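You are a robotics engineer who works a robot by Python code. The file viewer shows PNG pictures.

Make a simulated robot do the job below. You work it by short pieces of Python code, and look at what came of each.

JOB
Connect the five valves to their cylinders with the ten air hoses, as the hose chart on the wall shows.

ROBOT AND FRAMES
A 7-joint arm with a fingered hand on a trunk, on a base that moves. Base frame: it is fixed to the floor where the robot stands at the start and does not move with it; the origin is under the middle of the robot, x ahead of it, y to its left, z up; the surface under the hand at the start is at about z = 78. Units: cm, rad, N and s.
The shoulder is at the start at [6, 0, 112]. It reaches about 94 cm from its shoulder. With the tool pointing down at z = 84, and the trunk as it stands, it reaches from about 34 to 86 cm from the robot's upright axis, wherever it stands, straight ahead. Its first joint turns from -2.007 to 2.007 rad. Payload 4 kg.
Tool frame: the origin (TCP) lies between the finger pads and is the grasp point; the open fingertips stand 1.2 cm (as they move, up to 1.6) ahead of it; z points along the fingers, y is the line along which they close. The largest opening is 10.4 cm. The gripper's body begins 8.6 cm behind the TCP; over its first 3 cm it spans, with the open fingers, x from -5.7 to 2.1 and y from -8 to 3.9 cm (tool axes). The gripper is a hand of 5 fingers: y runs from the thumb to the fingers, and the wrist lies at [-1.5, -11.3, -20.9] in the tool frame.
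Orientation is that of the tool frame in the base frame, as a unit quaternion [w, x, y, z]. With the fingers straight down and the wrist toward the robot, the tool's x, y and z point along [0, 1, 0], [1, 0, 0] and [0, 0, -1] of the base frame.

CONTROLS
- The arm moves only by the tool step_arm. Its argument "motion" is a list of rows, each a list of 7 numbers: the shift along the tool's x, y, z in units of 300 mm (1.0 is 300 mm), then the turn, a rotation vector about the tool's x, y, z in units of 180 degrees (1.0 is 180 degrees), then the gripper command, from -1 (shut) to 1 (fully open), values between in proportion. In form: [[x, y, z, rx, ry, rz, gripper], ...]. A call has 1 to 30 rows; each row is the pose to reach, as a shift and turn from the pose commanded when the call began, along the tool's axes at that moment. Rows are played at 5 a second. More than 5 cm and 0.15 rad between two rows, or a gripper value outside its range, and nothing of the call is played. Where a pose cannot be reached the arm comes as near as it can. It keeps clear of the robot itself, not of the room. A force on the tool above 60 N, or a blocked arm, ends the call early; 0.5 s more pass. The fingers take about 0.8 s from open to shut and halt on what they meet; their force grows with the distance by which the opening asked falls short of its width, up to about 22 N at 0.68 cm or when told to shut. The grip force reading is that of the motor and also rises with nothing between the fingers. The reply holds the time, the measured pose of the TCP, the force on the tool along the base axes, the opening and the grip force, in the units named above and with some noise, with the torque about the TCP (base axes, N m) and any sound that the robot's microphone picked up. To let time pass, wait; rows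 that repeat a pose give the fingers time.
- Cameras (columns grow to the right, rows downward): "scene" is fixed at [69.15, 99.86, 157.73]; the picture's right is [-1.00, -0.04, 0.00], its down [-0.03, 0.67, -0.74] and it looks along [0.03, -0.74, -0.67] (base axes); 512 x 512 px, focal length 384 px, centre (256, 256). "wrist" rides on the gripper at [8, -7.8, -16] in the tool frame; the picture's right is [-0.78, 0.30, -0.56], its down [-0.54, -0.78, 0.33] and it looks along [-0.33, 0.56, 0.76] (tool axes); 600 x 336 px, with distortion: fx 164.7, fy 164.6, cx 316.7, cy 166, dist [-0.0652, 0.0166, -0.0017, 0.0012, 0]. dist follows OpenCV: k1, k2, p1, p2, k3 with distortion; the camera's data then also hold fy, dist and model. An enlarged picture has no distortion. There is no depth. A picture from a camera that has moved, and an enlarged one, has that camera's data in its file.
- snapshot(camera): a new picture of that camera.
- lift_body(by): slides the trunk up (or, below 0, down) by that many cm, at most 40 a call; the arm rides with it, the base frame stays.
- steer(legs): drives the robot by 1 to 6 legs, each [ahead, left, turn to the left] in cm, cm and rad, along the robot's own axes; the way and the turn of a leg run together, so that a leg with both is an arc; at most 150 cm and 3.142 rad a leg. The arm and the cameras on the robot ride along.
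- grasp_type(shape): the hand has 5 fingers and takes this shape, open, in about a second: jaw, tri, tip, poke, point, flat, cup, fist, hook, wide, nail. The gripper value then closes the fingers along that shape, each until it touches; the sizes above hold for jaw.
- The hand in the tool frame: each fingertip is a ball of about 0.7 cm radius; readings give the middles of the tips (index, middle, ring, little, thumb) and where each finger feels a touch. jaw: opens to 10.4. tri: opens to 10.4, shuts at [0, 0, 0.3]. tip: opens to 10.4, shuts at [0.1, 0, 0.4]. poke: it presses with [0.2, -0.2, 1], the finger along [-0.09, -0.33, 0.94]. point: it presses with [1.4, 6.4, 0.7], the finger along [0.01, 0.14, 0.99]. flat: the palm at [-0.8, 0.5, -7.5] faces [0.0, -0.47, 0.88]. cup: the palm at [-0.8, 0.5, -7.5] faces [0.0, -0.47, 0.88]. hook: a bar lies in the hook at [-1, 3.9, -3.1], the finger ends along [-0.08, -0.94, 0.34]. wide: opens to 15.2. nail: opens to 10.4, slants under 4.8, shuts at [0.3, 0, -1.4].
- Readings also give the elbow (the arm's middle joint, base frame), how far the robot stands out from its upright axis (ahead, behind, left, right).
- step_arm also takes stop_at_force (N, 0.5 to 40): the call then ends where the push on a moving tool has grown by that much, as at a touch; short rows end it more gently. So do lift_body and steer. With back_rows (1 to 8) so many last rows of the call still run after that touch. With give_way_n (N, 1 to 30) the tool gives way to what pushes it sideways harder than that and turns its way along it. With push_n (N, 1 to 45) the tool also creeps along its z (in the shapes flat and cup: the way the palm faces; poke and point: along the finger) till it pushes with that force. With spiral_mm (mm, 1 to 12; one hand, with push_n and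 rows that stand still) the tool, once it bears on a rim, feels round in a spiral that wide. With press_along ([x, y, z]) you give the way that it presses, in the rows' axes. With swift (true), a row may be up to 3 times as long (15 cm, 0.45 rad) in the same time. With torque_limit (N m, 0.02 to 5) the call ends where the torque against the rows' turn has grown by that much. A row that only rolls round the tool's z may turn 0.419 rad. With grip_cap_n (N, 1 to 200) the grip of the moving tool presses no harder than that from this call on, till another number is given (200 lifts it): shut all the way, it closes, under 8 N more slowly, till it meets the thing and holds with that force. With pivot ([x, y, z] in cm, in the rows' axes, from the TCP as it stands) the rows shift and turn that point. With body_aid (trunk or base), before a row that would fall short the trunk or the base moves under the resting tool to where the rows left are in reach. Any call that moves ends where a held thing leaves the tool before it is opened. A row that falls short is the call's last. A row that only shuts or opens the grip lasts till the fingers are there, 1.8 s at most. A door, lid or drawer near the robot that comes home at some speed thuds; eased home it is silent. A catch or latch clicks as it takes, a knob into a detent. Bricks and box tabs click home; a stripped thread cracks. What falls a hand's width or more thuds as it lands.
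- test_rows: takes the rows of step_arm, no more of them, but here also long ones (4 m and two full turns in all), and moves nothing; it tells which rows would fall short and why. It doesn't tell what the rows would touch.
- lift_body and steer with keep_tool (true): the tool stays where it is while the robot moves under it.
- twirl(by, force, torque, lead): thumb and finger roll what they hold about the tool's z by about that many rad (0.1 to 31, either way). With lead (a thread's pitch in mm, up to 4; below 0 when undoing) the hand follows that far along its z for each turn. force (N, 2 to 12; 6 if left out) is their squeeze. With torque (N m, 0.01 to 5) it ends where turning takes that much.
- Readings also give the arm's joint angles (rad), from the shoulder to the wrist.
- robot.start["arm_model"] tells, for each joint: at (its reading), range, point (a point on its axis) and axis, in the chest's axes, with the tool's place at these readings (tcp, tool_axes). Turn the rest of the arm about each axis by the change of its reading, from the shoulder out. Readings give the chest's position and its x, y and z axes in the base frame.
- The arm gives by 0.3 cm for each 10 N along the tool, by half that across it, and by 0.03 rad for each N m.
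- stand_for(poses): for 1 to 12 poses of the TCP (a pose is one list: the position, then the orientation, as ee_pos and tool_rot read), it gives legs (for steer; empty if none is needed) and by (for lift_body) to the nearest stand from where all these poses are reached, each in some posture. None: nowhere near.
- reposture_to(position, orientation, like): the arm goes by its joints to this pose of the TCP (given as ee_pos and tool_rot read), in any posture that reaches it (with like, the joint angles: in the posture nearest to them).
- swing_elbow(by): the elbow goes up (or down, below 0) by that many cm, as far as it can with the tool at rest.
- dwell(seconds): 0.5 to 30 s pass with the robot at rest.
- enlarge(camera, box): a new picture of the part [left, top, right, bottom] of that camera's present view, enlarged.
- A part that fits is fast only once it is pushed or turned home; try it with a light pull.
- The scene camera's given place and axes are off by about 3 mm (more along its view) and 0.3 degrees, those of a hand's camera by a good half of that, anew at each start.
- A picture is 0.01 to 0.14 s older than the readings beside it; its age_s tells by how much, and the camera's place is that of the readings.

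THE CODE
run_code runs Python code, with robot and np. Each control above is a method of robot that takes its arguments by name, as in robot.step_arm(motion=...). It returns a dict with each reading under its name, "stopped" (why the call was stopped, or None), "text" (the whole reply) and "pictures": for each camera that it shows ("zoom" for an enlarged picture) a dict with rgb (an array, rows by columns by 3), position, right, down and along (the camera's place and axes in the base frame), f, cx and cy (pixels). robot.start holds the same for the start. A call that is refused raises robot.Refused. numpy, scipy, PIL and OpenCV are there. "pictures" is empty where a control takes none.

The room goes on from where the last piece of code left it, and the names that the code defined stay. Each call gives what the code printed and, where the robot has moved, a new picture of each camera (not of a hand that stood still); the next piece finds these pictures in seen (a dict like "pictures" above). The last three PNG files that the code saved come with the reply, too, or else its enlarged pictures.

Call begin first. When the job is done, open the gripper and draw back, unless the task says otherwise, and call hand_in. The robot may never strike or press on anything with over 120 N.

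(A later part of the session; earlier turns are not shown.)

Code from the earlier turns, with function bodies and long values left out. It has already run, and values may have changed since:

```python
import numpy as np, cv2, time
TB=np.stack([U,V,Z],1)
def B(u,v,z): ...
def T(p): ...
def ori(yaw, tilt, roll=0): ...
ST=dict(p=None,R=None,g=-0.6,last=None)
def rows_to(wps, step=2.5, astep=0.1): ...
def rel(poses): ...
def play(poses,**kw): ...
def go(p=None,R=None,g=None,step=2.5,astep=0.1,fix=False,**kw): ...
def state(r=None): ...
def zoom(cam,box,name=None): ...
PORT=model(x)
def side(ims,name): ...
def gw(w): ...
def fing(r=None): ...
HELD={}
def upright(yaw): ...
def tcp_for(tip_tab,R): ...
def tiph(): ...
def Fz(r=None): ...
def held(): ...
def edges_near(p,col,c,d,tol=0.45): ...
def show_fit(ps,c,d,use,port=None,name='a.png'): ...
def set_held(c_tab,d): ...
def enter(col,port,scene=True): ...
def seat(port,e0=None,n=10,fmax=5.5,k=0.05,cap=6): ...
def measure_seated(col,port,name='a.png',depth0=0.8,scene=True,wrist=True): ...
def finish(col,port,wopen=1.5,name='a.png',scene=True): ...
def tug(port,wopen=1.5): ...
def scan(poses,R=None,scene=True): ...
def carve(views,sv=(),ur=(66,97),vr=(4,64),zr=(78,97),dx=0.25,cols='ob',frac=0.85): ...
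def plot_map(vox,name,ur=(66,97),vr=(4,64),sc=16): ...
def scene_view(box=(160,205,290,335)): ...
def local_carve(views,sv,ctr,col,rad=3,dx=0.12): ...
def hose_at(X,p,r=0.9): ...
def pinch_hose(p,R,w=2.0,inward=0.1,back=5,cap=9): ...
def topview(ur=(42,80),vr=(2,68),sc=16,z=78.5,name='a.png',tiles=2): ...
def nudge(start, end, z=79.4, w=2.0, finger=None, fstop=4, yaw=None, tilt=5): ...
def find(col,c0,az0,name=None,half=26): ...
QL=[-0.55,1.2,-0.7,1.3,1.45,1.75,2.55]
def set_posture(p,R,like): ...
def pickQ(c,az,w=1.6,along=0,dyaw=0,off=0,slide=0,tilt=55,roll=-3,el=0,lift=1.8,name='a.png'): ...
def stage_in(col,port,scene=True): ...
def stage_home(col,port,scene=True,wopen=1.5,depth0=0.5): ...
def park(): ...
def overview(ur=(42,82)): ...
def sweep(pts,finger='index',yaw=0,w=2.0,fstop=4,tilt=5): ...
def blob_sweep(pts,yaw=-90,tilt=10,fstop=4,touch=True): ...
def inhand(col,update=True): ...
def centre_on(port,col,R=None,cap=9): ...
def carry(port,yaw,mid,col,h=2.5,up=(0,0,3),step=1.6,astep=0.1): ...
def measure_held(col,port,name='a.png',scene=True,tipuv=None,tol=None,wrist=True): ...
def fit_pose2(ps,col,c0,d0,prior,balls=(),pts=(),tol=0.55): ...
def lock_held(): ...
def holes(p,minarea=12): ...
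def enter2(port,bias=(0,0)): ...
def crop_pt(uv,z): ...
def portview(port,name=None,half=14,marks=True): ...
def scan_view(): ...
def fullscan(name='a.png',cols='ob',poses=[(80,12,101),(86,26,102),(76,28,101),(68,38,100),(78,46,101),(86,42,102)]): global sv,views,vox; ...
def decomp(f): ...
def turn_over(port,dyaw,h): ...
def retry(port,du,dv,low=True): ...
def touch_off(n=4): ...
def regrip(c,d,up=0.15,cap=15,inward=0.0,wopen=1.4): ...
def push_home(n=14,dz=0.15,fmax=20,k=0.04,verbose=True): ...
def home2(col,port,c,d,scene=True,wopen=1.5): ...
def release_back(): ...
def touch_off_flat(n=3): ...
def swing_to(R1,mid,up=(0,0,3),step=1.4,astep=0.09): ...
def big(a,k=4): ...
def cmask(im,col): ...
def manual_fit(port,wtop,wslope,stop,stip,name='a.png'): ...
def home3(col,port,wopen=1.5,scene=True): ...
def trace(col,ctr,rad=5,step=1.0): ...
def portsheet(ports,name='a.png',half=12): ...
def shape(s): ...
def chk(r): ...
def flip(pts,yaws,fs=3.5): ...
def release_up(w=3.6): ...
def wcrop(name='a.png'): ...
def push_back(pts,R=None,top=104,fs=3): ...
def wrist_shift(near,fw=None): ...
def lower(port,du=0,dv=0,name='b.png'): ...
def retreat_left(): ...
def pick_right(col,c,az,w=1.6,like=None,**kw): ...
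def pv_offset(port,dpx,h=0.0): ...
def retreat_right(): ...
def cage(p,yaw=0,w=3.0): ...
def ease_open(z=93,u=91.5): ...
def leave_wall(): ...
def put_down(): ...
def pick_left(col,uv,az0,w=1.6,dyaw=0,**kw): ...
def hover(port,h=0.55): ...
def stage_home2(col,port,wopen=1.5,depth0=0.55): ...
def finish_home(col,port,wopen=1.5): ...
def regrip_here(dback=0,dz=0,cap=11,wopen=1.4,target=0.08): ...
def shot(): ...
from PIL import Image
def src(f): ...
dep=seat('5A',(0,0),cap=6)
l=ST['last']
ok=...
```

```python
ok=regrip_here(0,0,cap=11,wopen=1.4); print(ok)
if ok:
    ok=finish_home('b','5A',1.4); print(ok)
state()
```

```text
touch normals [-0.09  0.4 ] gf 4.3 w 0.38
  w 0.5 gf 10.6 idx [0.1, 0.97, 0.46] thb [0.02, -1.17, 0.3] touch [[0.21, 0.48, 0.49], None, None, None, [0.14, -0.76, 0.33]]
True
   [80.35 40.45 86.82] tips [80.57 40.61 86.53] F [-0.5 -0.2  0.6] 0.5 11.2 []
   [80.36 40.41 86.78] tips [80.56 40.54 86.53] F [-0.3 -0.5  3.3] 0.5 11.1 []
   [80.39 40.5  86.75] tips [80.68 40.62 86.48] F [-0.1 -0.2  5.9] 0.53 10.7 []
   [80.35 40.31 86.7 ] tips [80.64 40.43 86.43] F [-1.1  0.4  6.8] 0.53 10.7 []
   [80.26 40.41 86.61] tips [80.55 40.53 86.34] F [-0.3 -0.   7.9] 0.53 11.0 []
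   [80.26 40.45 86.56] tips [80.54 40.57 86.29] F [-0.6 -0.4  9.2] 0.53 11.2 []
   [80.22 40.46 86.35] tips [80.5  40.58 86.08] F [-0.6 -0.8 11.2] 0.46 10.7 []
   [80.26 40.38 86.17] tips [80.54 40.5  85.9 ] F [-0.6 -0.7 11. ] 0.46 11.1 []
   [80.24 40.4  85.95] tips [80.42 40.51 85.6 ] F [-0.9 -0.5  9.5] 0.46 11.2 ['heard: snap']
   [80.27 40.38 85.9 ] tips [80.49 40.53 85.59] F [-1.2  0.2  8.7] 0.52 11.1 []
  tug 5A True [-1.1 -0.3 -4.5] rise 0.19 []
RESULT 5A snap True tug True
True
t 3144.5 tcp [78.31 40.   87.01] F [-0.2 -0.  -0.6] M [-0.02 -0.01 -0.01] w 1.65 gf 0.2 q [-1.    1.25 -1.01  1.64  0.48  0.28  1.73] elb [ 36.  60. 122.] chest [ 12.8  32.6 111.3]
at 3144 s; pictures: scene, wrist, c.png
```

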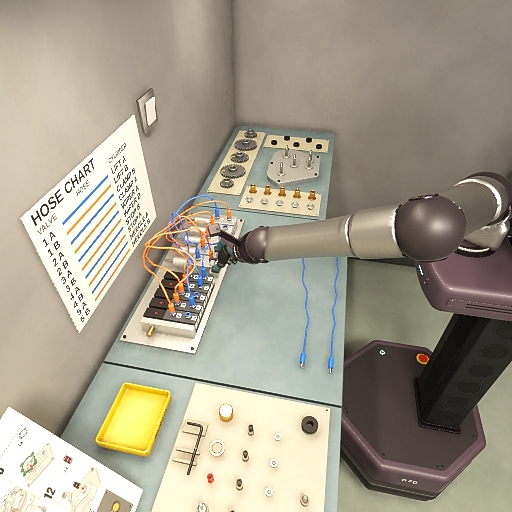

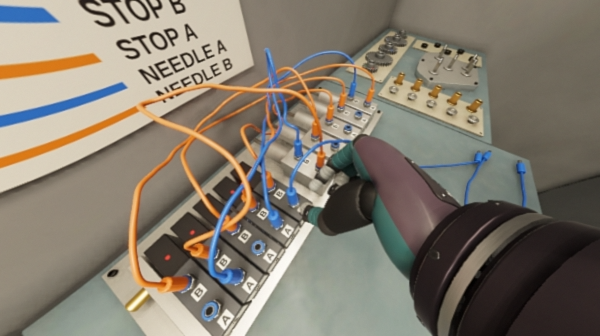

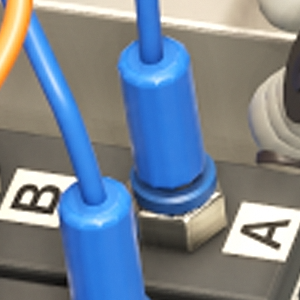

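```python
retreat_left(); state(); overview()
```

```text
t 3159.0 tcp [ 64.15   3.94 106.01] F [-0.1 -0.3 -0.1] M [-0.    0.01  0.01] w 1.65 gf 0.0 q [ 0.39  0.39 -0.41  1.78  1.    0.54 -0.67] elb [ 31.  27. 144.] chest [ 12.6  32.4 111.4]
at 3159 s; pictures: scene, wrist, a.png, b.png
```

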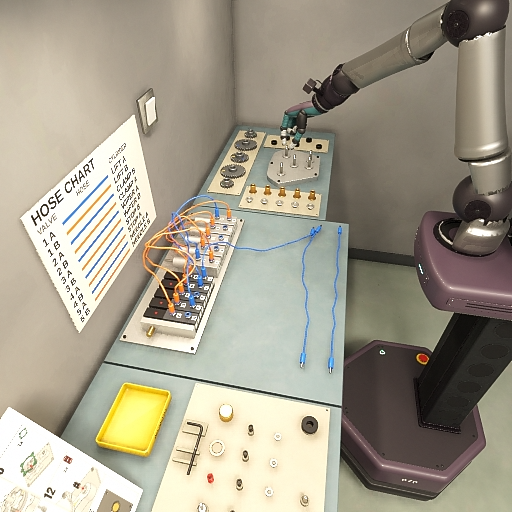

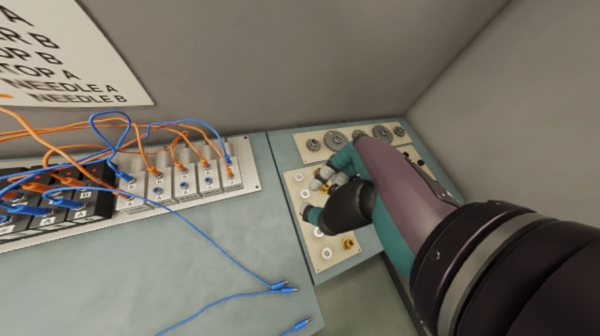

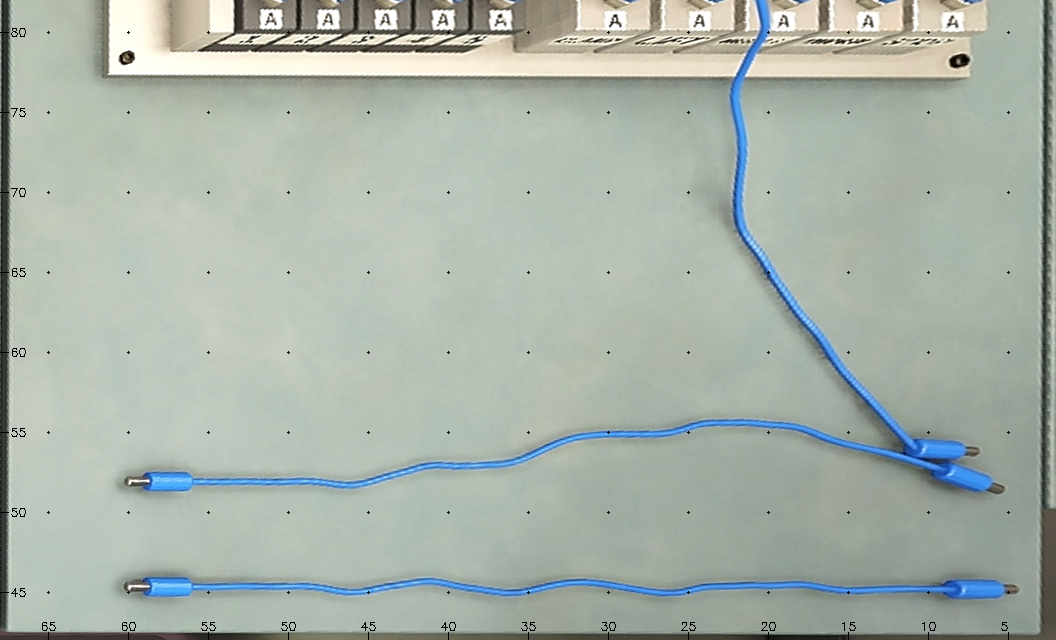

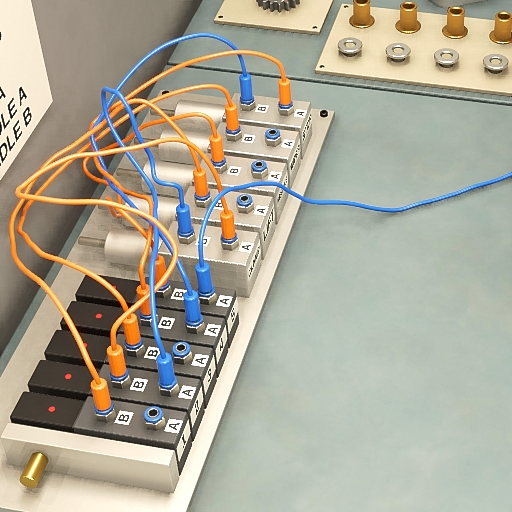

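```python
ok=pick_left('b',(51.9,57.4),90); state()
```

```text
plug [51.89 57.55 78.6 ] az 90.0 el 0 res 0.95
t 3165.1 tcp [56.03 58.08 95.9 ] F [ 0.2  0.7 -0.5] M [0.01 0.02 0.01] w 1.65 gf 0.0 q [-0.58  0.95 -0.58  1.54  1.17  1.87  2.44] elb [ 42.  48. 132.] chest [ 12.6  32.4 111.3]
STOPPED: stopped in row 14: the force on the tool changed by as much as was asked; the commanded pose now lies on the row's line, as far along as the tool got
 down [0.04 0.06 0.02] [78.89, 78.8] [-0.1  0.1  0.3] [None, None, None, None, [0.27, -1.98, 1.19]]
 shut [78.78, 78.82] [ 0.2 -0.1  0.5] 1.03
 pressed 3 [78.67, 78.77] [-0.3 -1.4  5.9]
  w 1.08 gf 1.7 idx [0.07, 0.96, 0.44] thb [-0.11, -1.27, 0.32] touch [[0.31, 0.93, 0.94], None, None, None, [0.08, -1.19, 0.79]]
  w 0.72 gf 4.2 idx [0.07, 0.96, 0.44] thb [0.14, -1.28, 0.34] touch [[0.18, 0.56, 0.48], None, None, None, [0.15, -0.73, 0.43]]
 spread 2.24
True
  w 0.84 gf 3.3 idx [0.07, 0.96, 0.44] thb [-0.06, -1.32, 0.27] touch [[0.2, 0.51, 0.42], None, None, None, [0.07, -0.7, 0.36]]
  inhand off 0.24 angle 36.8 c [ 0.25 -0.15  0.42] gf 3.3 w 0.84 n [119]
  touch normals [0.13 0.35] gf 4.4 w 0.84
t 3182.2 tcp [51.74 57.21 84.11] F [-0.2 -0.2 -0.4] M [ 0.   -0.01 -0.01] w 0.84 gf 4.4 q [-0.48  1.12 -0.39  1.62  1.14  1.63  2.25] elb [ 47.  47. 127.] chest [ 12.8  32.5 111.2]
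at 3182 s; pictures: scene, wrist, c.png, a.png, b.png
```

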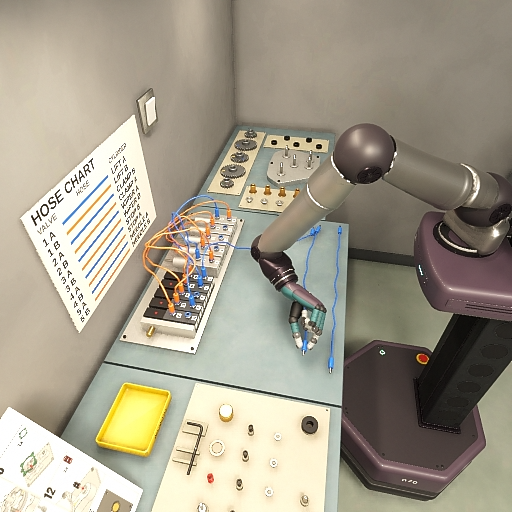

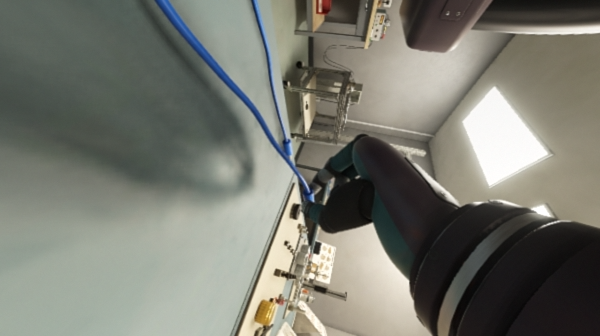

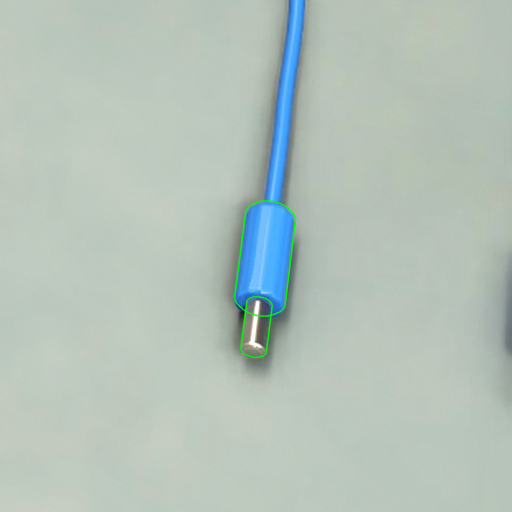

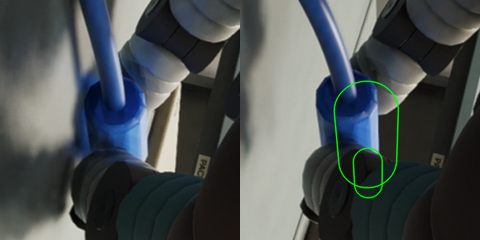

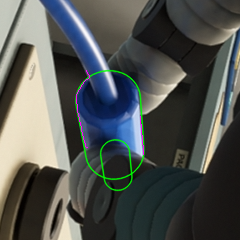

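```python
R1=upright(-87)
ok=swing_to(R1,(60,58,87),up=(0,0.5,2),step=1.5,astep=0.1); print(ok)
if ok:
    off,im=inhand('b')
    p1=tcp_for(PORT['3A']+[0,0,2.0],R1); print(p1)
    r=play(rows_to([(B(68,52,88.5),R1,-1),(B(74,p1[1],p1[2]),R1,-1),(B(*p1),R1,-1)],1.3)); state(); fing()
    Image.fromarray(zoom('scene',(145,215,285,355))['rgb']).save('b.png')
    if held(): e,d=measure_held('b','3A')
```

```text
t 3187.9 tcp [60.07 58.02 87.01] F [-1.  -0.4 -0.8] M [-0.    0.03 -0.01] w 0.84 gf 4.6 q [-1.65  1.3  -1.07  1.7   0.28  0.79  2.49] elb [ 16.  66. 121.] chest [ 12.5  32.6 111.2]
  w 0.84 gf 4.6 idx [0.07, 0.96, 0.44] thb [0.0, -1.22, 0.32] touch [[0.21, 0.5, 0.45], None, None, None, [0.15, -0.72, 0.36]]
True
  inhand off 0.1 angle 34.7 c [ 0.28 -0.02  0.21] gf 4.6 w 0.84 n [120]
[80.308 47.52  88.75 ]
t 3192.2 tcp [80.46 47.4  88.66] F [-0.   0.9 -1.4] M [ 0.01  0.02 -0.01] w 0.83 gf 4.0 q [-1.07  1.33 -1.06  1.35  0.24  0.67  2.22] elb [ 35.  62. 119.] chest [ 12.8  32.6 111.3]
  w 0.83 gf 4.0 idx [0.07, 0.96, 0.44] thb [0.0, -1.22, 0.32] touch [[0.14, 0.48, 0.42], None, None, None, [0.24, -0.7, 0.39]]
  align 3 [-0.07  0.32 -0.12] res 0.01
  align 2 [ 0.01 -0.02  0.02] res 0.004
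  tip-port [0.26 0.19 1.82] lean [2.4 0.8] c [ 0.37 -0.    0.23] d [-0.539 -0.014  0.842] off 0.19 n [129, 43]
at 3193 s; pictures: scene, wrist, b.png, a.png
```

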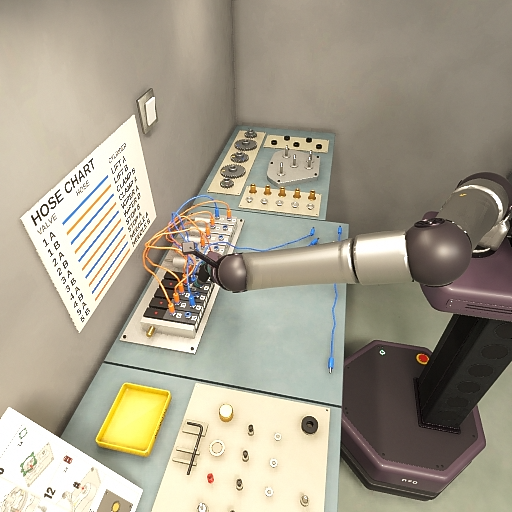

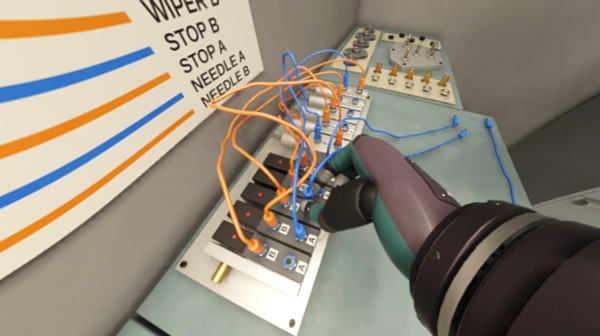

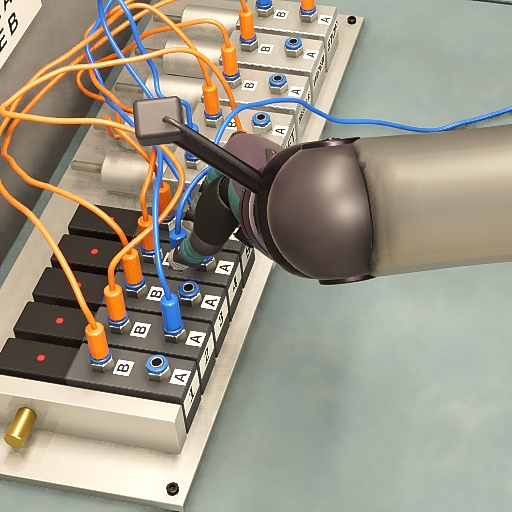

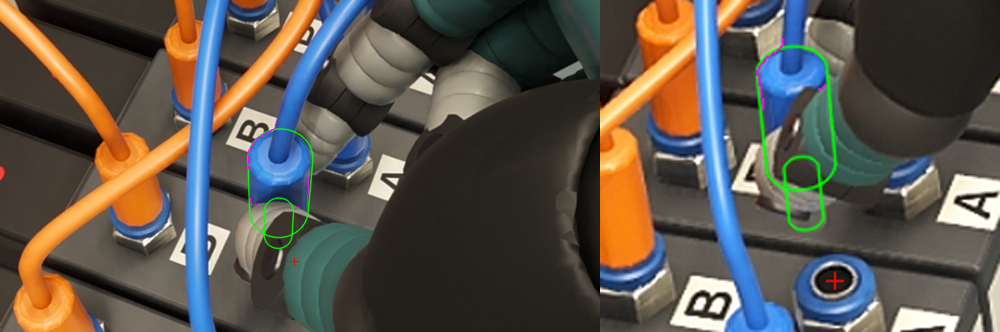

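```python
hover('3A',0.6); fing()
e,d=measure_held('b','3A'); print(Fz().round(1))
```

```text
align 2 [-0.09  0.25 -0.08] res 0.002
[0.1  0.02 0.82]
  w 0.83 gf 3.9 idx [0.07, 0.96, 0.44] thb [0.0, -1.22, 0.32] touch [[0.18, 0.46, 0.43], None, None, None, [0.25, -0.7, 0.43]]
  align 2 [-0.09  0.25 -0.08] res 0.002
  align 1 [ 0.02 -0.02  0.02] res 0.0
  tip-port [0.05 0.13 0.76] lean [-0.7 -0.2] c [ 0.32 -0.14  0.27] d [-0.546 -0.006  0.838] off 0.18 n [124, 54]
[ 0.4 -0.   0.2]
at 3196 s; pictures: scene, wrist, b.png, a.png
```

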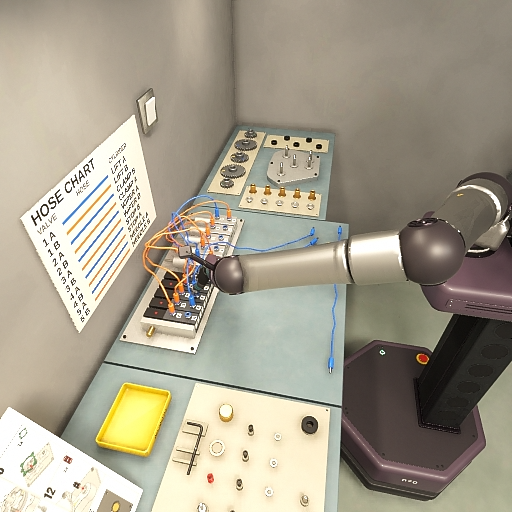

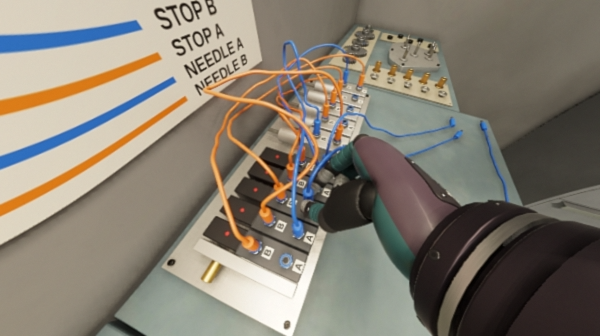

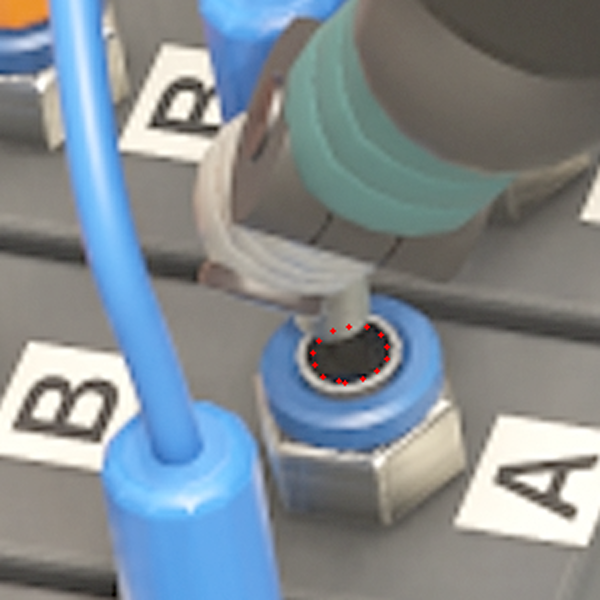

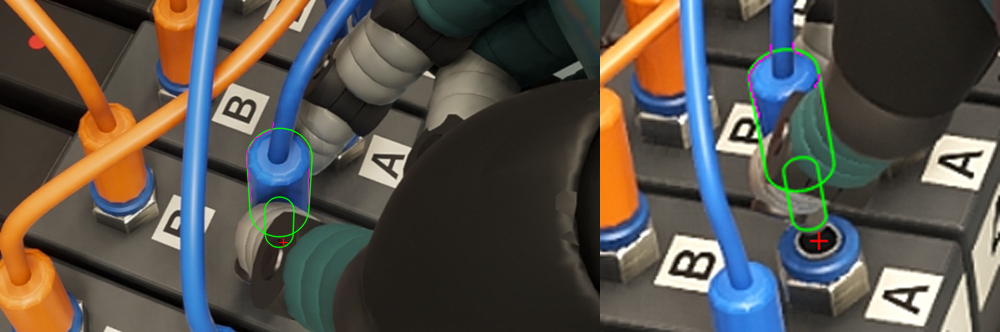

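```python
uv=pv_offset('3A',(-8.5,-21),0.63)
du,dv=-0.5*(uv[0]+0.05),-0.5*(uv[1]+0.13)
print(du,dv)
lower('3A',du,dv)
```

```text
J [[-59.9, -19.4, -6.7], [-9.1, 46.2, -42.3]] tip offset [0.03 0.13]
-0.03980572915370935 -0.12933381965797655
STOPPED: stopped in row 12: the force on the tool changed by as much as was asked; the commanded pose now lies on the row's line, as far along as the tool got
 lowered by 0.94 [-0.03  0.02 -0.3 ] [-0.5  0.4  0.9]
  w 0.85 gf 3.8 idx [0.11, 0.96, 0.42] thb [0.12, -1.34, 0.31] touch [[0.22, 0.46, 0.4], None, None, None, [0.16, -0.7, 0.38]]
at 3199 s; pictures: scene, wrist, b.png
```

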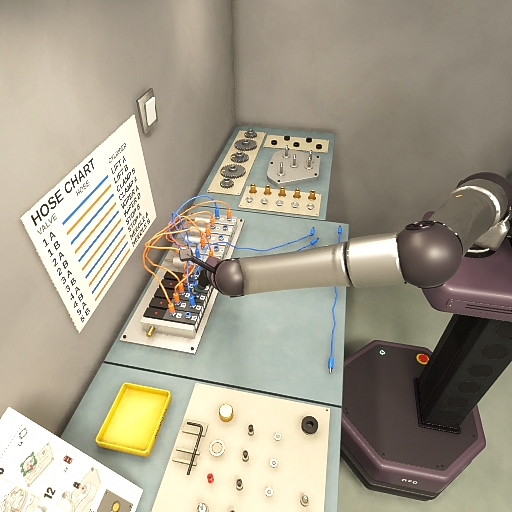

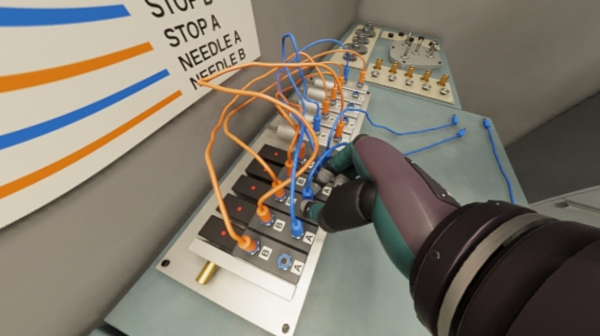

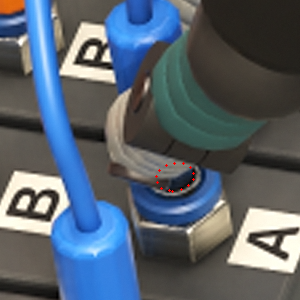

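```python
HELD['tight']=False
dep=seat('3A',(0,0),cap=6); print(dep); fing()
n,o=touch_off(2)
portview('3A','b.png',marks=False)
```

```text
seat [-0.07  0.1  -0.2 ] [ 0.3 -0.3  1.2] 0.8 6.4 []
   seat [ 0.05 -0.03 -0.23] [ 0.  -0.6  3.6] 0.8 6.0 []
   seat [ 0.03 -0.03 -0.51] [-0.4 -0.7  3.4] 0.81 6.4 []
   seat [-0.06 -0.09 -0.53] [ 0.2 -0.1  4.5] 0.81 6.5 []
   seat [-0.07  0.05 -0.64] [-0.5 -0.   5.2] 0.82 6.3 []
   seat [-0.09 -0.02 -0.79] [-0.9 -0.4  5.8] 0.79 5.8 []
0.7907223884432
  w 0.79 gf 5.8 idx [0.13, 0.85, 0.36] thb [-0.01, -1.34, 0.22] touch [[0.2, 0.32, 0.39], None, None, None, [0.15, -0.86, 0.41]]
  touch normals [0.17 0.39] gf 6.3 w 0.79
at 3205 s; pictures: scene, wrist, b.png
```

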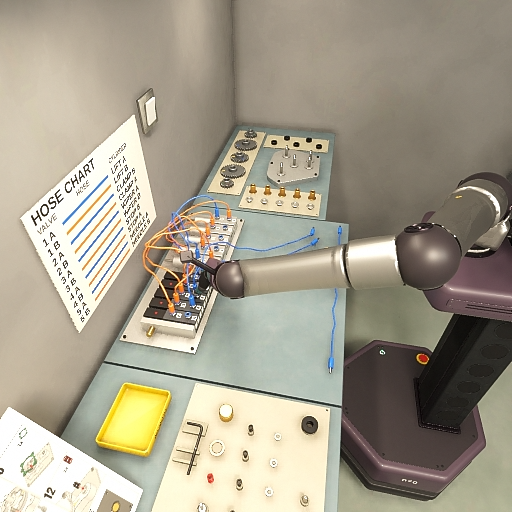

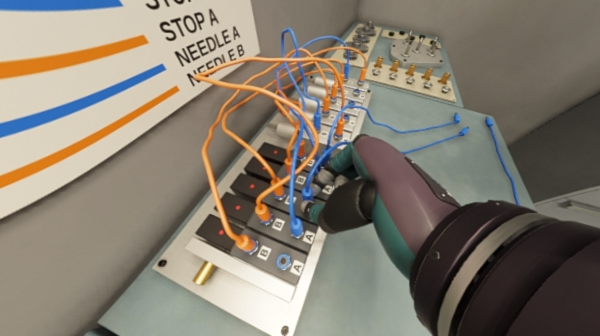

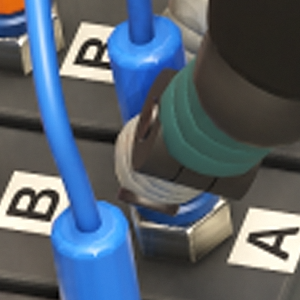

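```python
ok=stage_home2('b','3A',1.35,depth0=0.6); print(ok); state()
```

```text
align 2 [-0.16  0.12 -0.03] res 0.003
  align 1 [ 0.01 -0.02  0.02] res 0.0
   3A tip-port [ 0.01  0.01 -0.56] lean [-1.9  0.7] n [231, 90]
  touch normals [-0.23 -0.14] gf 4.3 w 0.58
  touch normals [0.02 0.18] gf 4.4 w 0.29
  w 0.26 gf 5.5 idx [0.07, 0.95, 0.59] thb [0.0, -1.37, 0.4] touch [[0.23, 0.5, 0.48], None, None, None, [0.06, -0.64, 0.39]]
regrip failed
False
t 3218.7 tcp [80.48 47.31 86.74] F [-0.2 -0.5 -0. ] M [-0.    0.01  0.  ] w 0.26 gf 5.5 q [-1.04  1.36 -1.03  1.3   0.24  0.71  2.21] elb [ 36.  62. 119.] chest [ 12.7  32.7 111.2]
at 3219 s; pictures: scene, wrist, a.png
```

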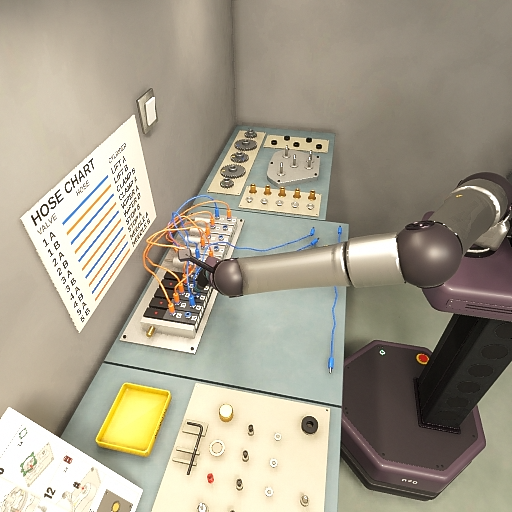

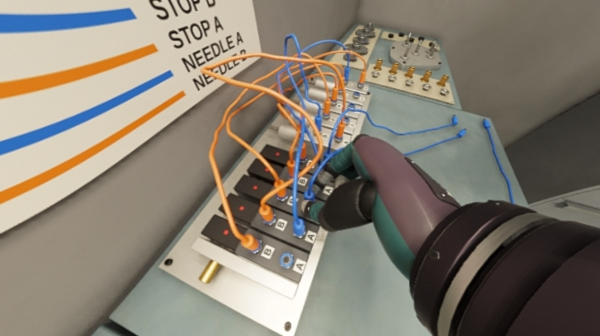

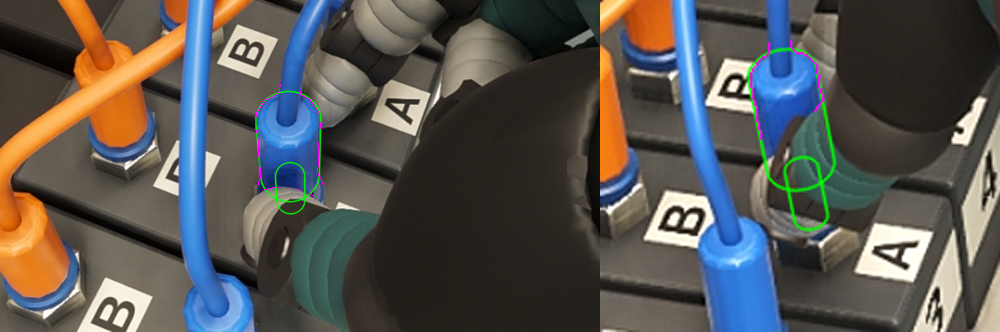

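```python
ok=regrip_here(0,0,cap=11,wopen=1.35); print(ok)
if ok:
    ok=finish_home('b','3A',1.35); print(ok)
state()
```

```text
touch normals [0.07 0.06] gf 2.9 w 0.65
  w 0.64 gf 4.9 idx [0.07, 1.08, 0.5] thb [0.07, -1.13, 0.27] touch [[0.13, 0.6, 0.48], None, None, None, [0.0, -0.64, 0.43]]
False
t 3223.4 tcp [80.49 47.28 86.74] F [-0.4  0.4 -0.3] M [ 0.   -0.02 -0.02] w 0.64 gf 4.9 q [-1.04  1.36 -1.03  1.3   0.24  0.7   2.21] elb [ 36.  62. 119.] chest [ 12.7  32.7 111.2]
at 3223 s; pictures: scene, wrist
```

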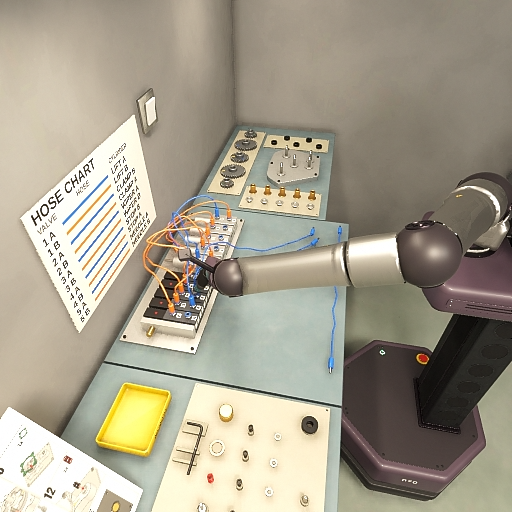

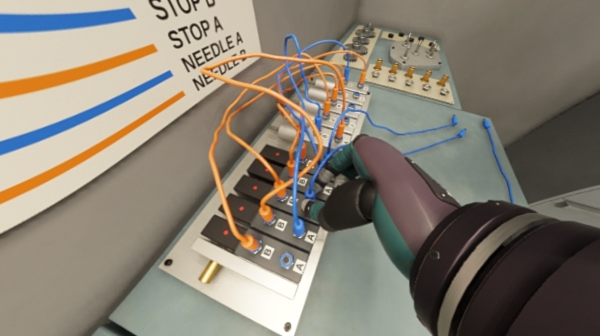

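```python
play([(ST['p'],ST['R'],gw(1.35))]*3)
play([(ST['p'],ST['R'],-1)]*1,grip_cap_n=11); play([(ST['p'],ST['R'],-1)]*2); fing()
l=ST['last']; dx=l['fingertips'][0][0]-l['fingertips'][4][0]
if held() and l['gripper_force']>8 and abs(dx)<0.55:
    ok=finish_home('b','3A',1.35); print(ok)
state()
```

```text
w 0.83 gf 10.9 idx [0.11, 1.07, 0.43] thb [-0.06, -1.11, 0.21] touch [[0.1, 0.62, 0.44], None, None, None, [0.09, -0.55, 0.35]]
   [80.5  47.29 86.7 ] tips [80.65 47.36 86.45] F [-0.8  0.8  1.1] 0.83 10.7 []
   [80.48 47.33 86.68] tips [80.66 47.34 86.45] F [ 0.1 -0.2  2.2] 0.83 10.9 []
   [80.37 47.47 86.7 ] tips [80.52 47.5  86.43] F [-0.6 -1.1  5.1] 0.84 10.2 []
   [80.39 47.49 86.67] tips [80.53 47.56 86.49] F [-0.1 -0.6  7.2] 0.85 10.9 []
   [80.41 47.45 86.63] tips [80.64 47.52 86.45] F [-0.2 -0.5  7.8] 0.87 11.1 []
   [80.2  47.41 86.53] tips [80.43 47.48 86.35] F [-0.5 -0.3  9.3] 0.88 11.0 []
   [80.42 47.43 86.28] tips [80.66 47.5  86.1 ] F [ 0.   0.4 10.7] 0.88 11.8 []
   [80.39 47.37 86.33] tips [80.68 47.44 86.19] F [-0.7  0.3 11.2] 0.9 11.1 []
   [80.27 47.46 86.05] tips [80.53 47.47 85.88] F [-1.4 -0.5 11.4] 0.9 10.6 []
   [80.29 47.45 85.99] tips [80.55 47.47 85.82] F [-1.3 -0.5 10.6] 0.93 10.9 ['heard: snap']
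   [80.22 47.41 85.76] tips [80.42 47.41 85.55] F [-0.6 -0.1  9. ] 0.87 10.9 []
  tug 3A True [ 0.1  0.2 -4.5] rise 0.07 []
RESULT 3A snap True tug True
True
t 3246.5 tcp [78.33 47.22 87.14] F [ 0.3  0.4 -0.3] M [-0.02  0.01  0.01] w 1.72 gf 0.1 q [-1.09  1.33 -1.04  1.4   0.25  0.67  2.21] elb [ 34.  63. 120.] chest [ 12.8  32.6 111.3]
at 3246 s; pictures: scene, wrist, c.png
```

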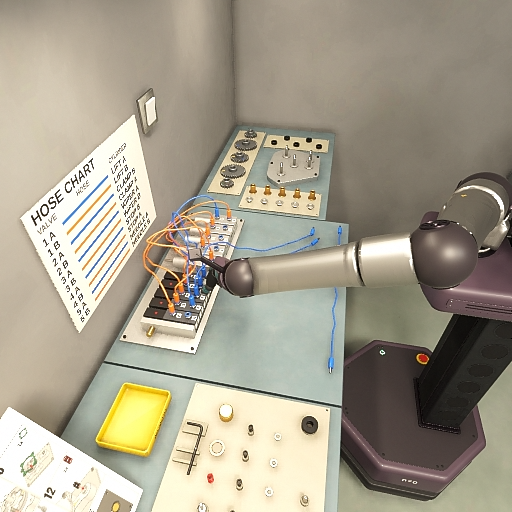

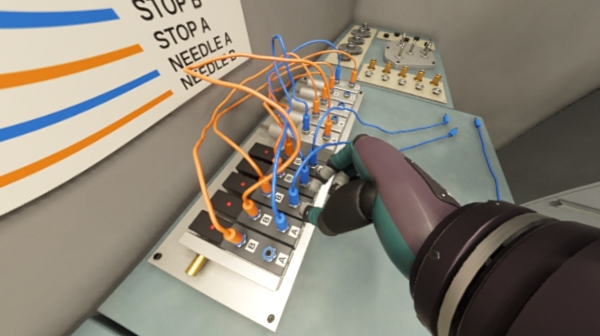

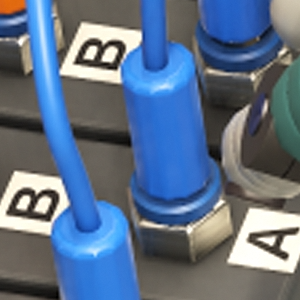

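```python
chk(go(T(ST['p'])+(-1.5,0.5,0.3),step=0.8,stop_at_force=3))
retreat_left(); state(); overview()
```

```text
t 3263.5 tcp [ 64.2    3.91 106.  ] F [-0.4 -0.4 -0.2] M [ 0.    0.   -0.02] w 1.72 gf 0.0 q [ 0.5   0.37 -0.28  1.78  0.93  0.5  -0.64] elb [ 30.  26. 144.] chest [ 12.6  32.4 111.3]
at 3263 s; pictures: scene, wrist, a.png, b.png
```

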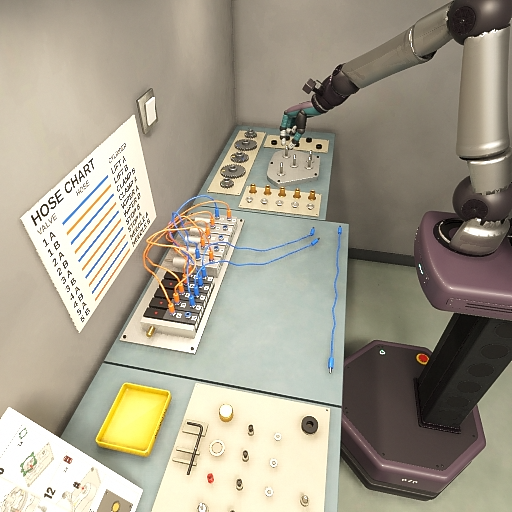

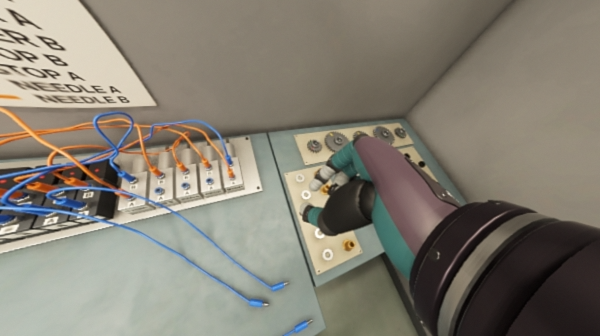

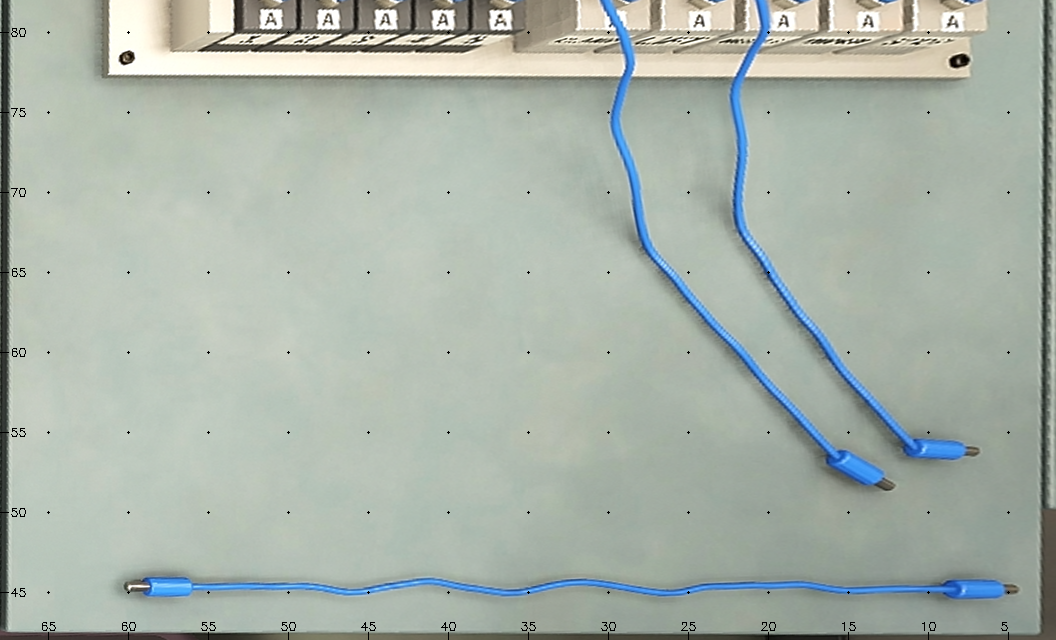

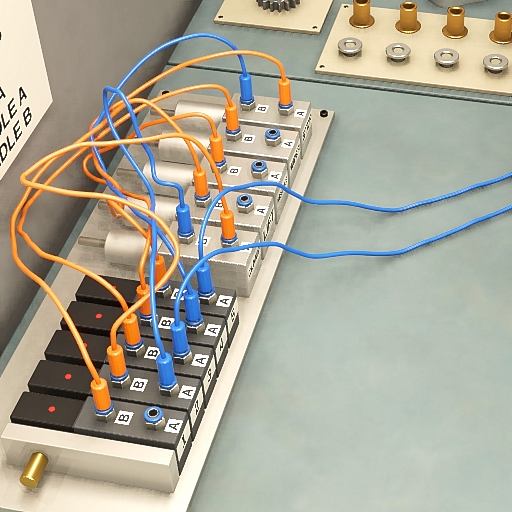

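```python
HELD['tight']=False
c,az=find('b',(45.3,57.5),90,name='c.png')
chk(go((62,45,102),ori(-10,10),step=3.5)); set_posture((56,58,96),ori(az+90,-55,-3),QL); state()
Rg=ori(az+90,-55,-3)
poses=[(B(c[0],c[1],84),Rg,0),(B(c[0],c[1],78.5),Rg,0),(B(c[0],c[1],84),Rg,0)]
print(robot.test_rows(motion=rel(poses))['text'])
```

```text
plug [45.33 57.58 78.6 ] az 90.1 el 0 res 1.06
t 3269.9 tcp [56.   58.01 96.  ] F [-0.5  0.1  0.6] M [-0.03 -0.06 -0.02] w 1.72 gf 0.1 q [-0.58  0.95 -0.59  1.54  1.18  1.87  2.45] elb [ 42.  48. 132.] chest [ 12.8  32.6 111.2]
every row is in reach
fingertips at the last pose, as now bent (base frame): [[52.4, 50.2, 83.8], [53.9, 46.2, 87.3], [54.3, 46.4, 89.2], [54.5, 46.5, 90.5], [55.5, 49.7, 83.7]]
at 3270 s; pictures: scene, wrist, c.png
```

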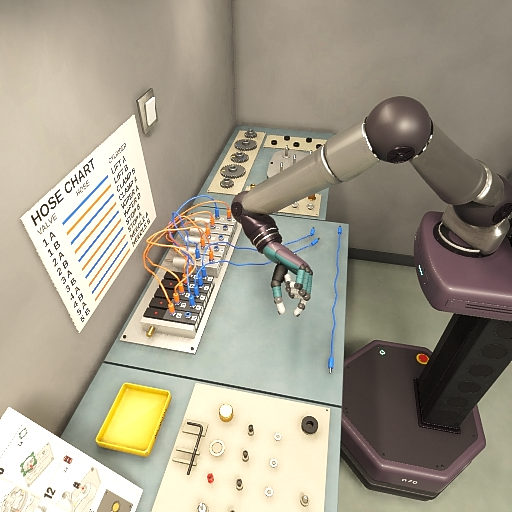

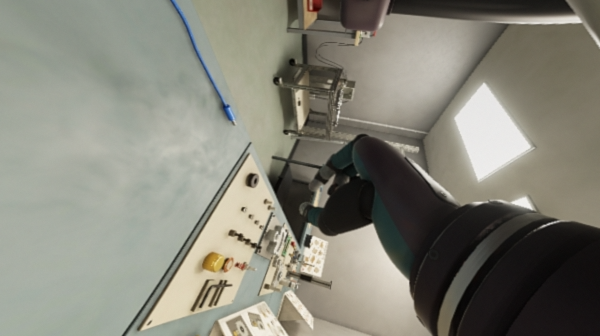

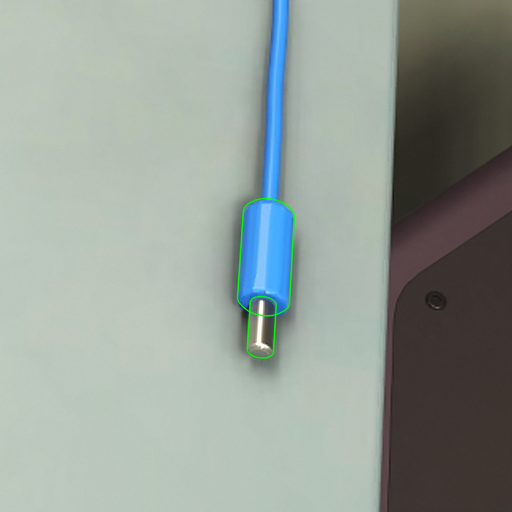

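```python
ok=pickQ(c,az,w=1.6,along=-0.3); print(ok)
if ok:
    go(T(ST['p'])+(0.8,0,3.5),step=0.6); fing()
    off,im=inhand('b'); side([im],'b.png'); touch_off_flat()
    HELD['c']=HELD['c0'].copy(); HELD['d']=HELD['d0'].copy(); print(HELD['c'],HELD['d'])
state()
```

```text
STOPPED: stopped in row 17: the force on the tool changed by as much as was asked; the commanded pose now lies on the row's line, as far along as the tool got
 down [ 0.14  0.09 -0.12] [78.8, 78.79] [-1.1 -1.4  3.4] [None, None, None, None, [0.25, -1.82, 1.23]]
 shut [78.75, 78.81] [0.3 0.6 2.4] 0.69
 pressed 2 [78.72, 78.78] [0.5 1.6 5.6]
  w 0.69 gf 2.2 idx [0.04, 1.27, 0.4] thb [-0.09, -1.12, 0.28] touch [[0.33, 1.23, 1.01], None, None, None, [0.13, -0.88, 0.71]]
  w 0.75 gf 3.1 idx [0.11, 1.07, 0.42] thb [-0.07, -1.02, 0.37] touch [[0.2, 0.6, 0.45], None, None, None, [0.17, -0.44, 0.54]]
 spread 2.09
True
  w 0.61 gf 3.2 idx [0.11, 1.07, 0.42] thb [-0.12, -1.17, 0.37] touch [[0.05, 0.65, 0.38], None, None, None, [0.1, -0.43, 0.45]]
  inhand off 0.11 angle 37.3 c [-0.01  0.04  0.58] gf 3.2 w 0.61 n [99]
  touch normals [-0.03  0.36] gf 2.7 w 0.61
[-0.118  0.068  0.772] [-0.571  0.001  0.821]
t 3287.4 tcp [45.91 56.8  83.9 ] F [ 0.1 -0.1 -0.2] M [ 0.03 -0.01  0.02] w 0.61 gf 2.7 q [-0.52  1.05 -0.38  1.84  1.16  1.54  2.13] elb [ 45.  47. 128.] chest [ 12.7  32.5 111.2]
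at 3287 s; pictures: scene, wrist, a.png, b.png
```

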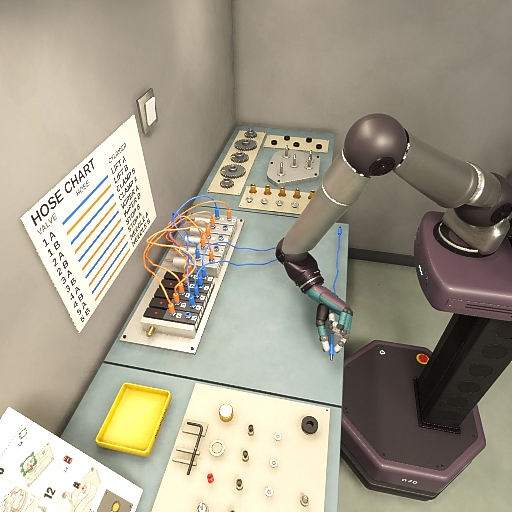

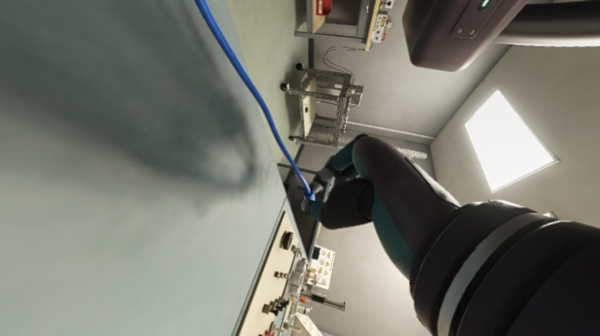

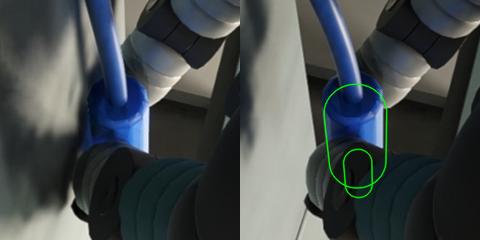

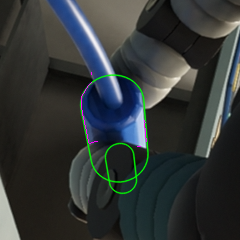

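```python
HELD['c0']=np.array([0.05,0.0,0.52]); HELD['c']=HELD['c0'].copy()
R1=upright(-84)
r=go((52,61,85),step=1.2); fing()
ok=held() and swing_to(R1,(63,60,87.5),up=(0.5,0,0.5),step=1.5,astep=0.1); print(ok)
if ok:
    off,im=inhand('b')
    p1=tcp_for(PORT['1A']+[0,0,2.0],R1); print(p1)
    r=play(rows_to([(B(70,58,88.5),R1,-1),(B(75.5,p1[1]+0.5,p1[2]),R1,-1),(B(*p1),R1,-1)],1.2)); state(); fing()
    Image.fromarray(zoom('scene',(145,225,285,365))['rgb']).save('b.png')
    if held(): e,d=measure_held('b','1A')
```

```text
w 0.61 gf 2.9 idx [0.11, 1.07, 0.42] thb [-0.12, -1.17, 0.37] touch [[0.08, 0.57, 0.42], None, None, None, [0.09, -0.46, 0.51]]
t 3294.6 tcp [63.06 59.91 87.48] F [-0.5 -0.2 -0.6] M [ 0.01 -0.04 -0.02] w 0.84 gf 2.9 q [-1.58  1.31 -1.08  1.61  0.28  0.78  2.43] elb [ 18.  66. 120.] chest [ 12.6  32.8 111.4]
  w 0.84 gf 2.9 idx [0.11, 1.07, 0.42] thb [-0.06, -1.11, 0.25] touch [[0.15, 0.55, 0.48], None, None, None, [0.17, -0.45, 0.36]]
True
  inhand off -0.01 angle 34.4 c [-0.03  0.03  0.41] gf 2.9 w 0.84 n [67]
[80.467 54.366 89.101]
t 3298.8 tcp [80.56 54.33 88.85] F [ 0.4 -0.3 -0.3] M [-0.02 -0.02 -0.03] w 0.75 gf 2.7 q [-1.11  1.36 -1.07  1.22  0.26  0.78  2.24] elb [ 34.  63. 118.] chest [ 12.7  32.7 111.2]
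  w 0.75 gf 2.7 idx [0.15, 1.16, 0.43] thb [0.05, -1.08, 0.3] touch [[0.16, 0.71, 0.46], None, None, None, [0.2, -0.46, 0.54]]
  align 0 [0. 0. 0.] res None
  align 1 [ 0.02 -0.01  0.01] res 0.0
  tip-port [ 0.41 -0.06  1.72] lean [1.  0.8] c [0.18 0.11 0.59] d [-0.55  -0.007  0.835] off 0.19 n [94, 30]
at 3300 s; pictures: scene, wrist, b.png, a.png
```

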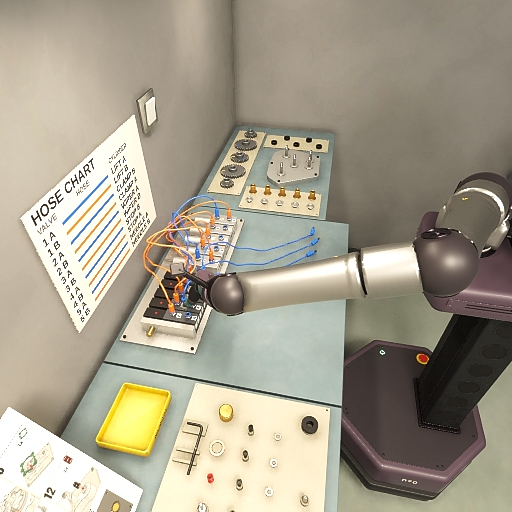

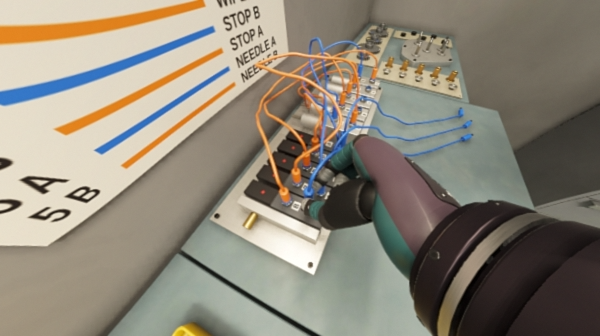

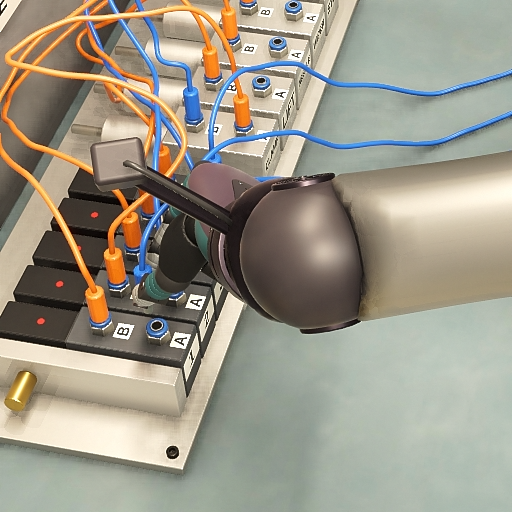

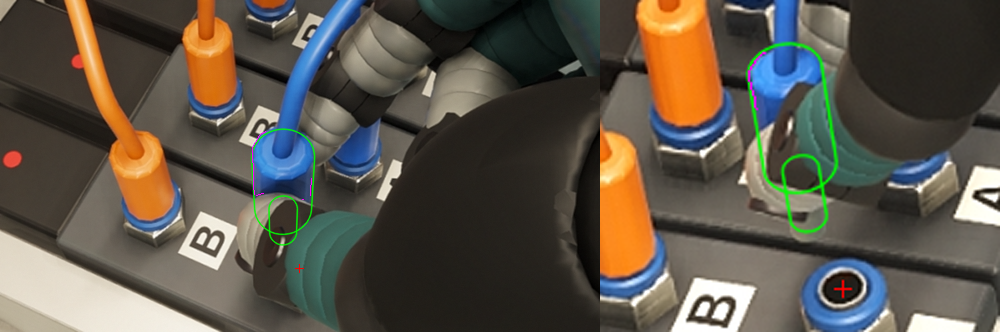

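```python
_ws=wrist_shift
WS0=TB@np.array([-0.09,0.25,-0.06])
def wrist_shift(near):
    s=_ws(near)
    return WS0.copy() if np.linalg.norm(s)<1e-9 else s
e,d=measure_held('b','1A',name='c.png')
hover('1A',0.65); fing()
e,d=measure_held('b','1A'); print(Fz().round(1))
```

```text
align 0 [0. 0. 0.] res None
  align 1 [ 0.01 -0.01  0.01] res 0.0
  tip-port [0.38 0.2  1.97] lean [2.7 0.5] c [0.34 0.08 0.33] d [-0.526  0.001  0.85 ] off 0.18 n [130, 47]
  align 0 [0. 0. 0.] res None
[0.24 0.04 0.88]
  w 0.75 gf 3.1 idx [0.15, 1.16, 0.43] thb [0.05, -1.08, 0.3] touch [[0.17, 0.7, 0.35], None, None, None, [0.2, -0.53, 0.47]]
  align 0 [0. 0. 0.] res None
  align 0 [0. 0. 0.] res None
  tip-port [0.14 0.04 0.82] lean [ 0.5 -0.1] c [0.22 0.07 0.32] d [-0.522  0.001  0.853] off 0.08 n [93, 29]
[ 0.4  0.6 -0.1]
at 3303 s; pictures: scene, wrist, c.png, b.png, a.png
```

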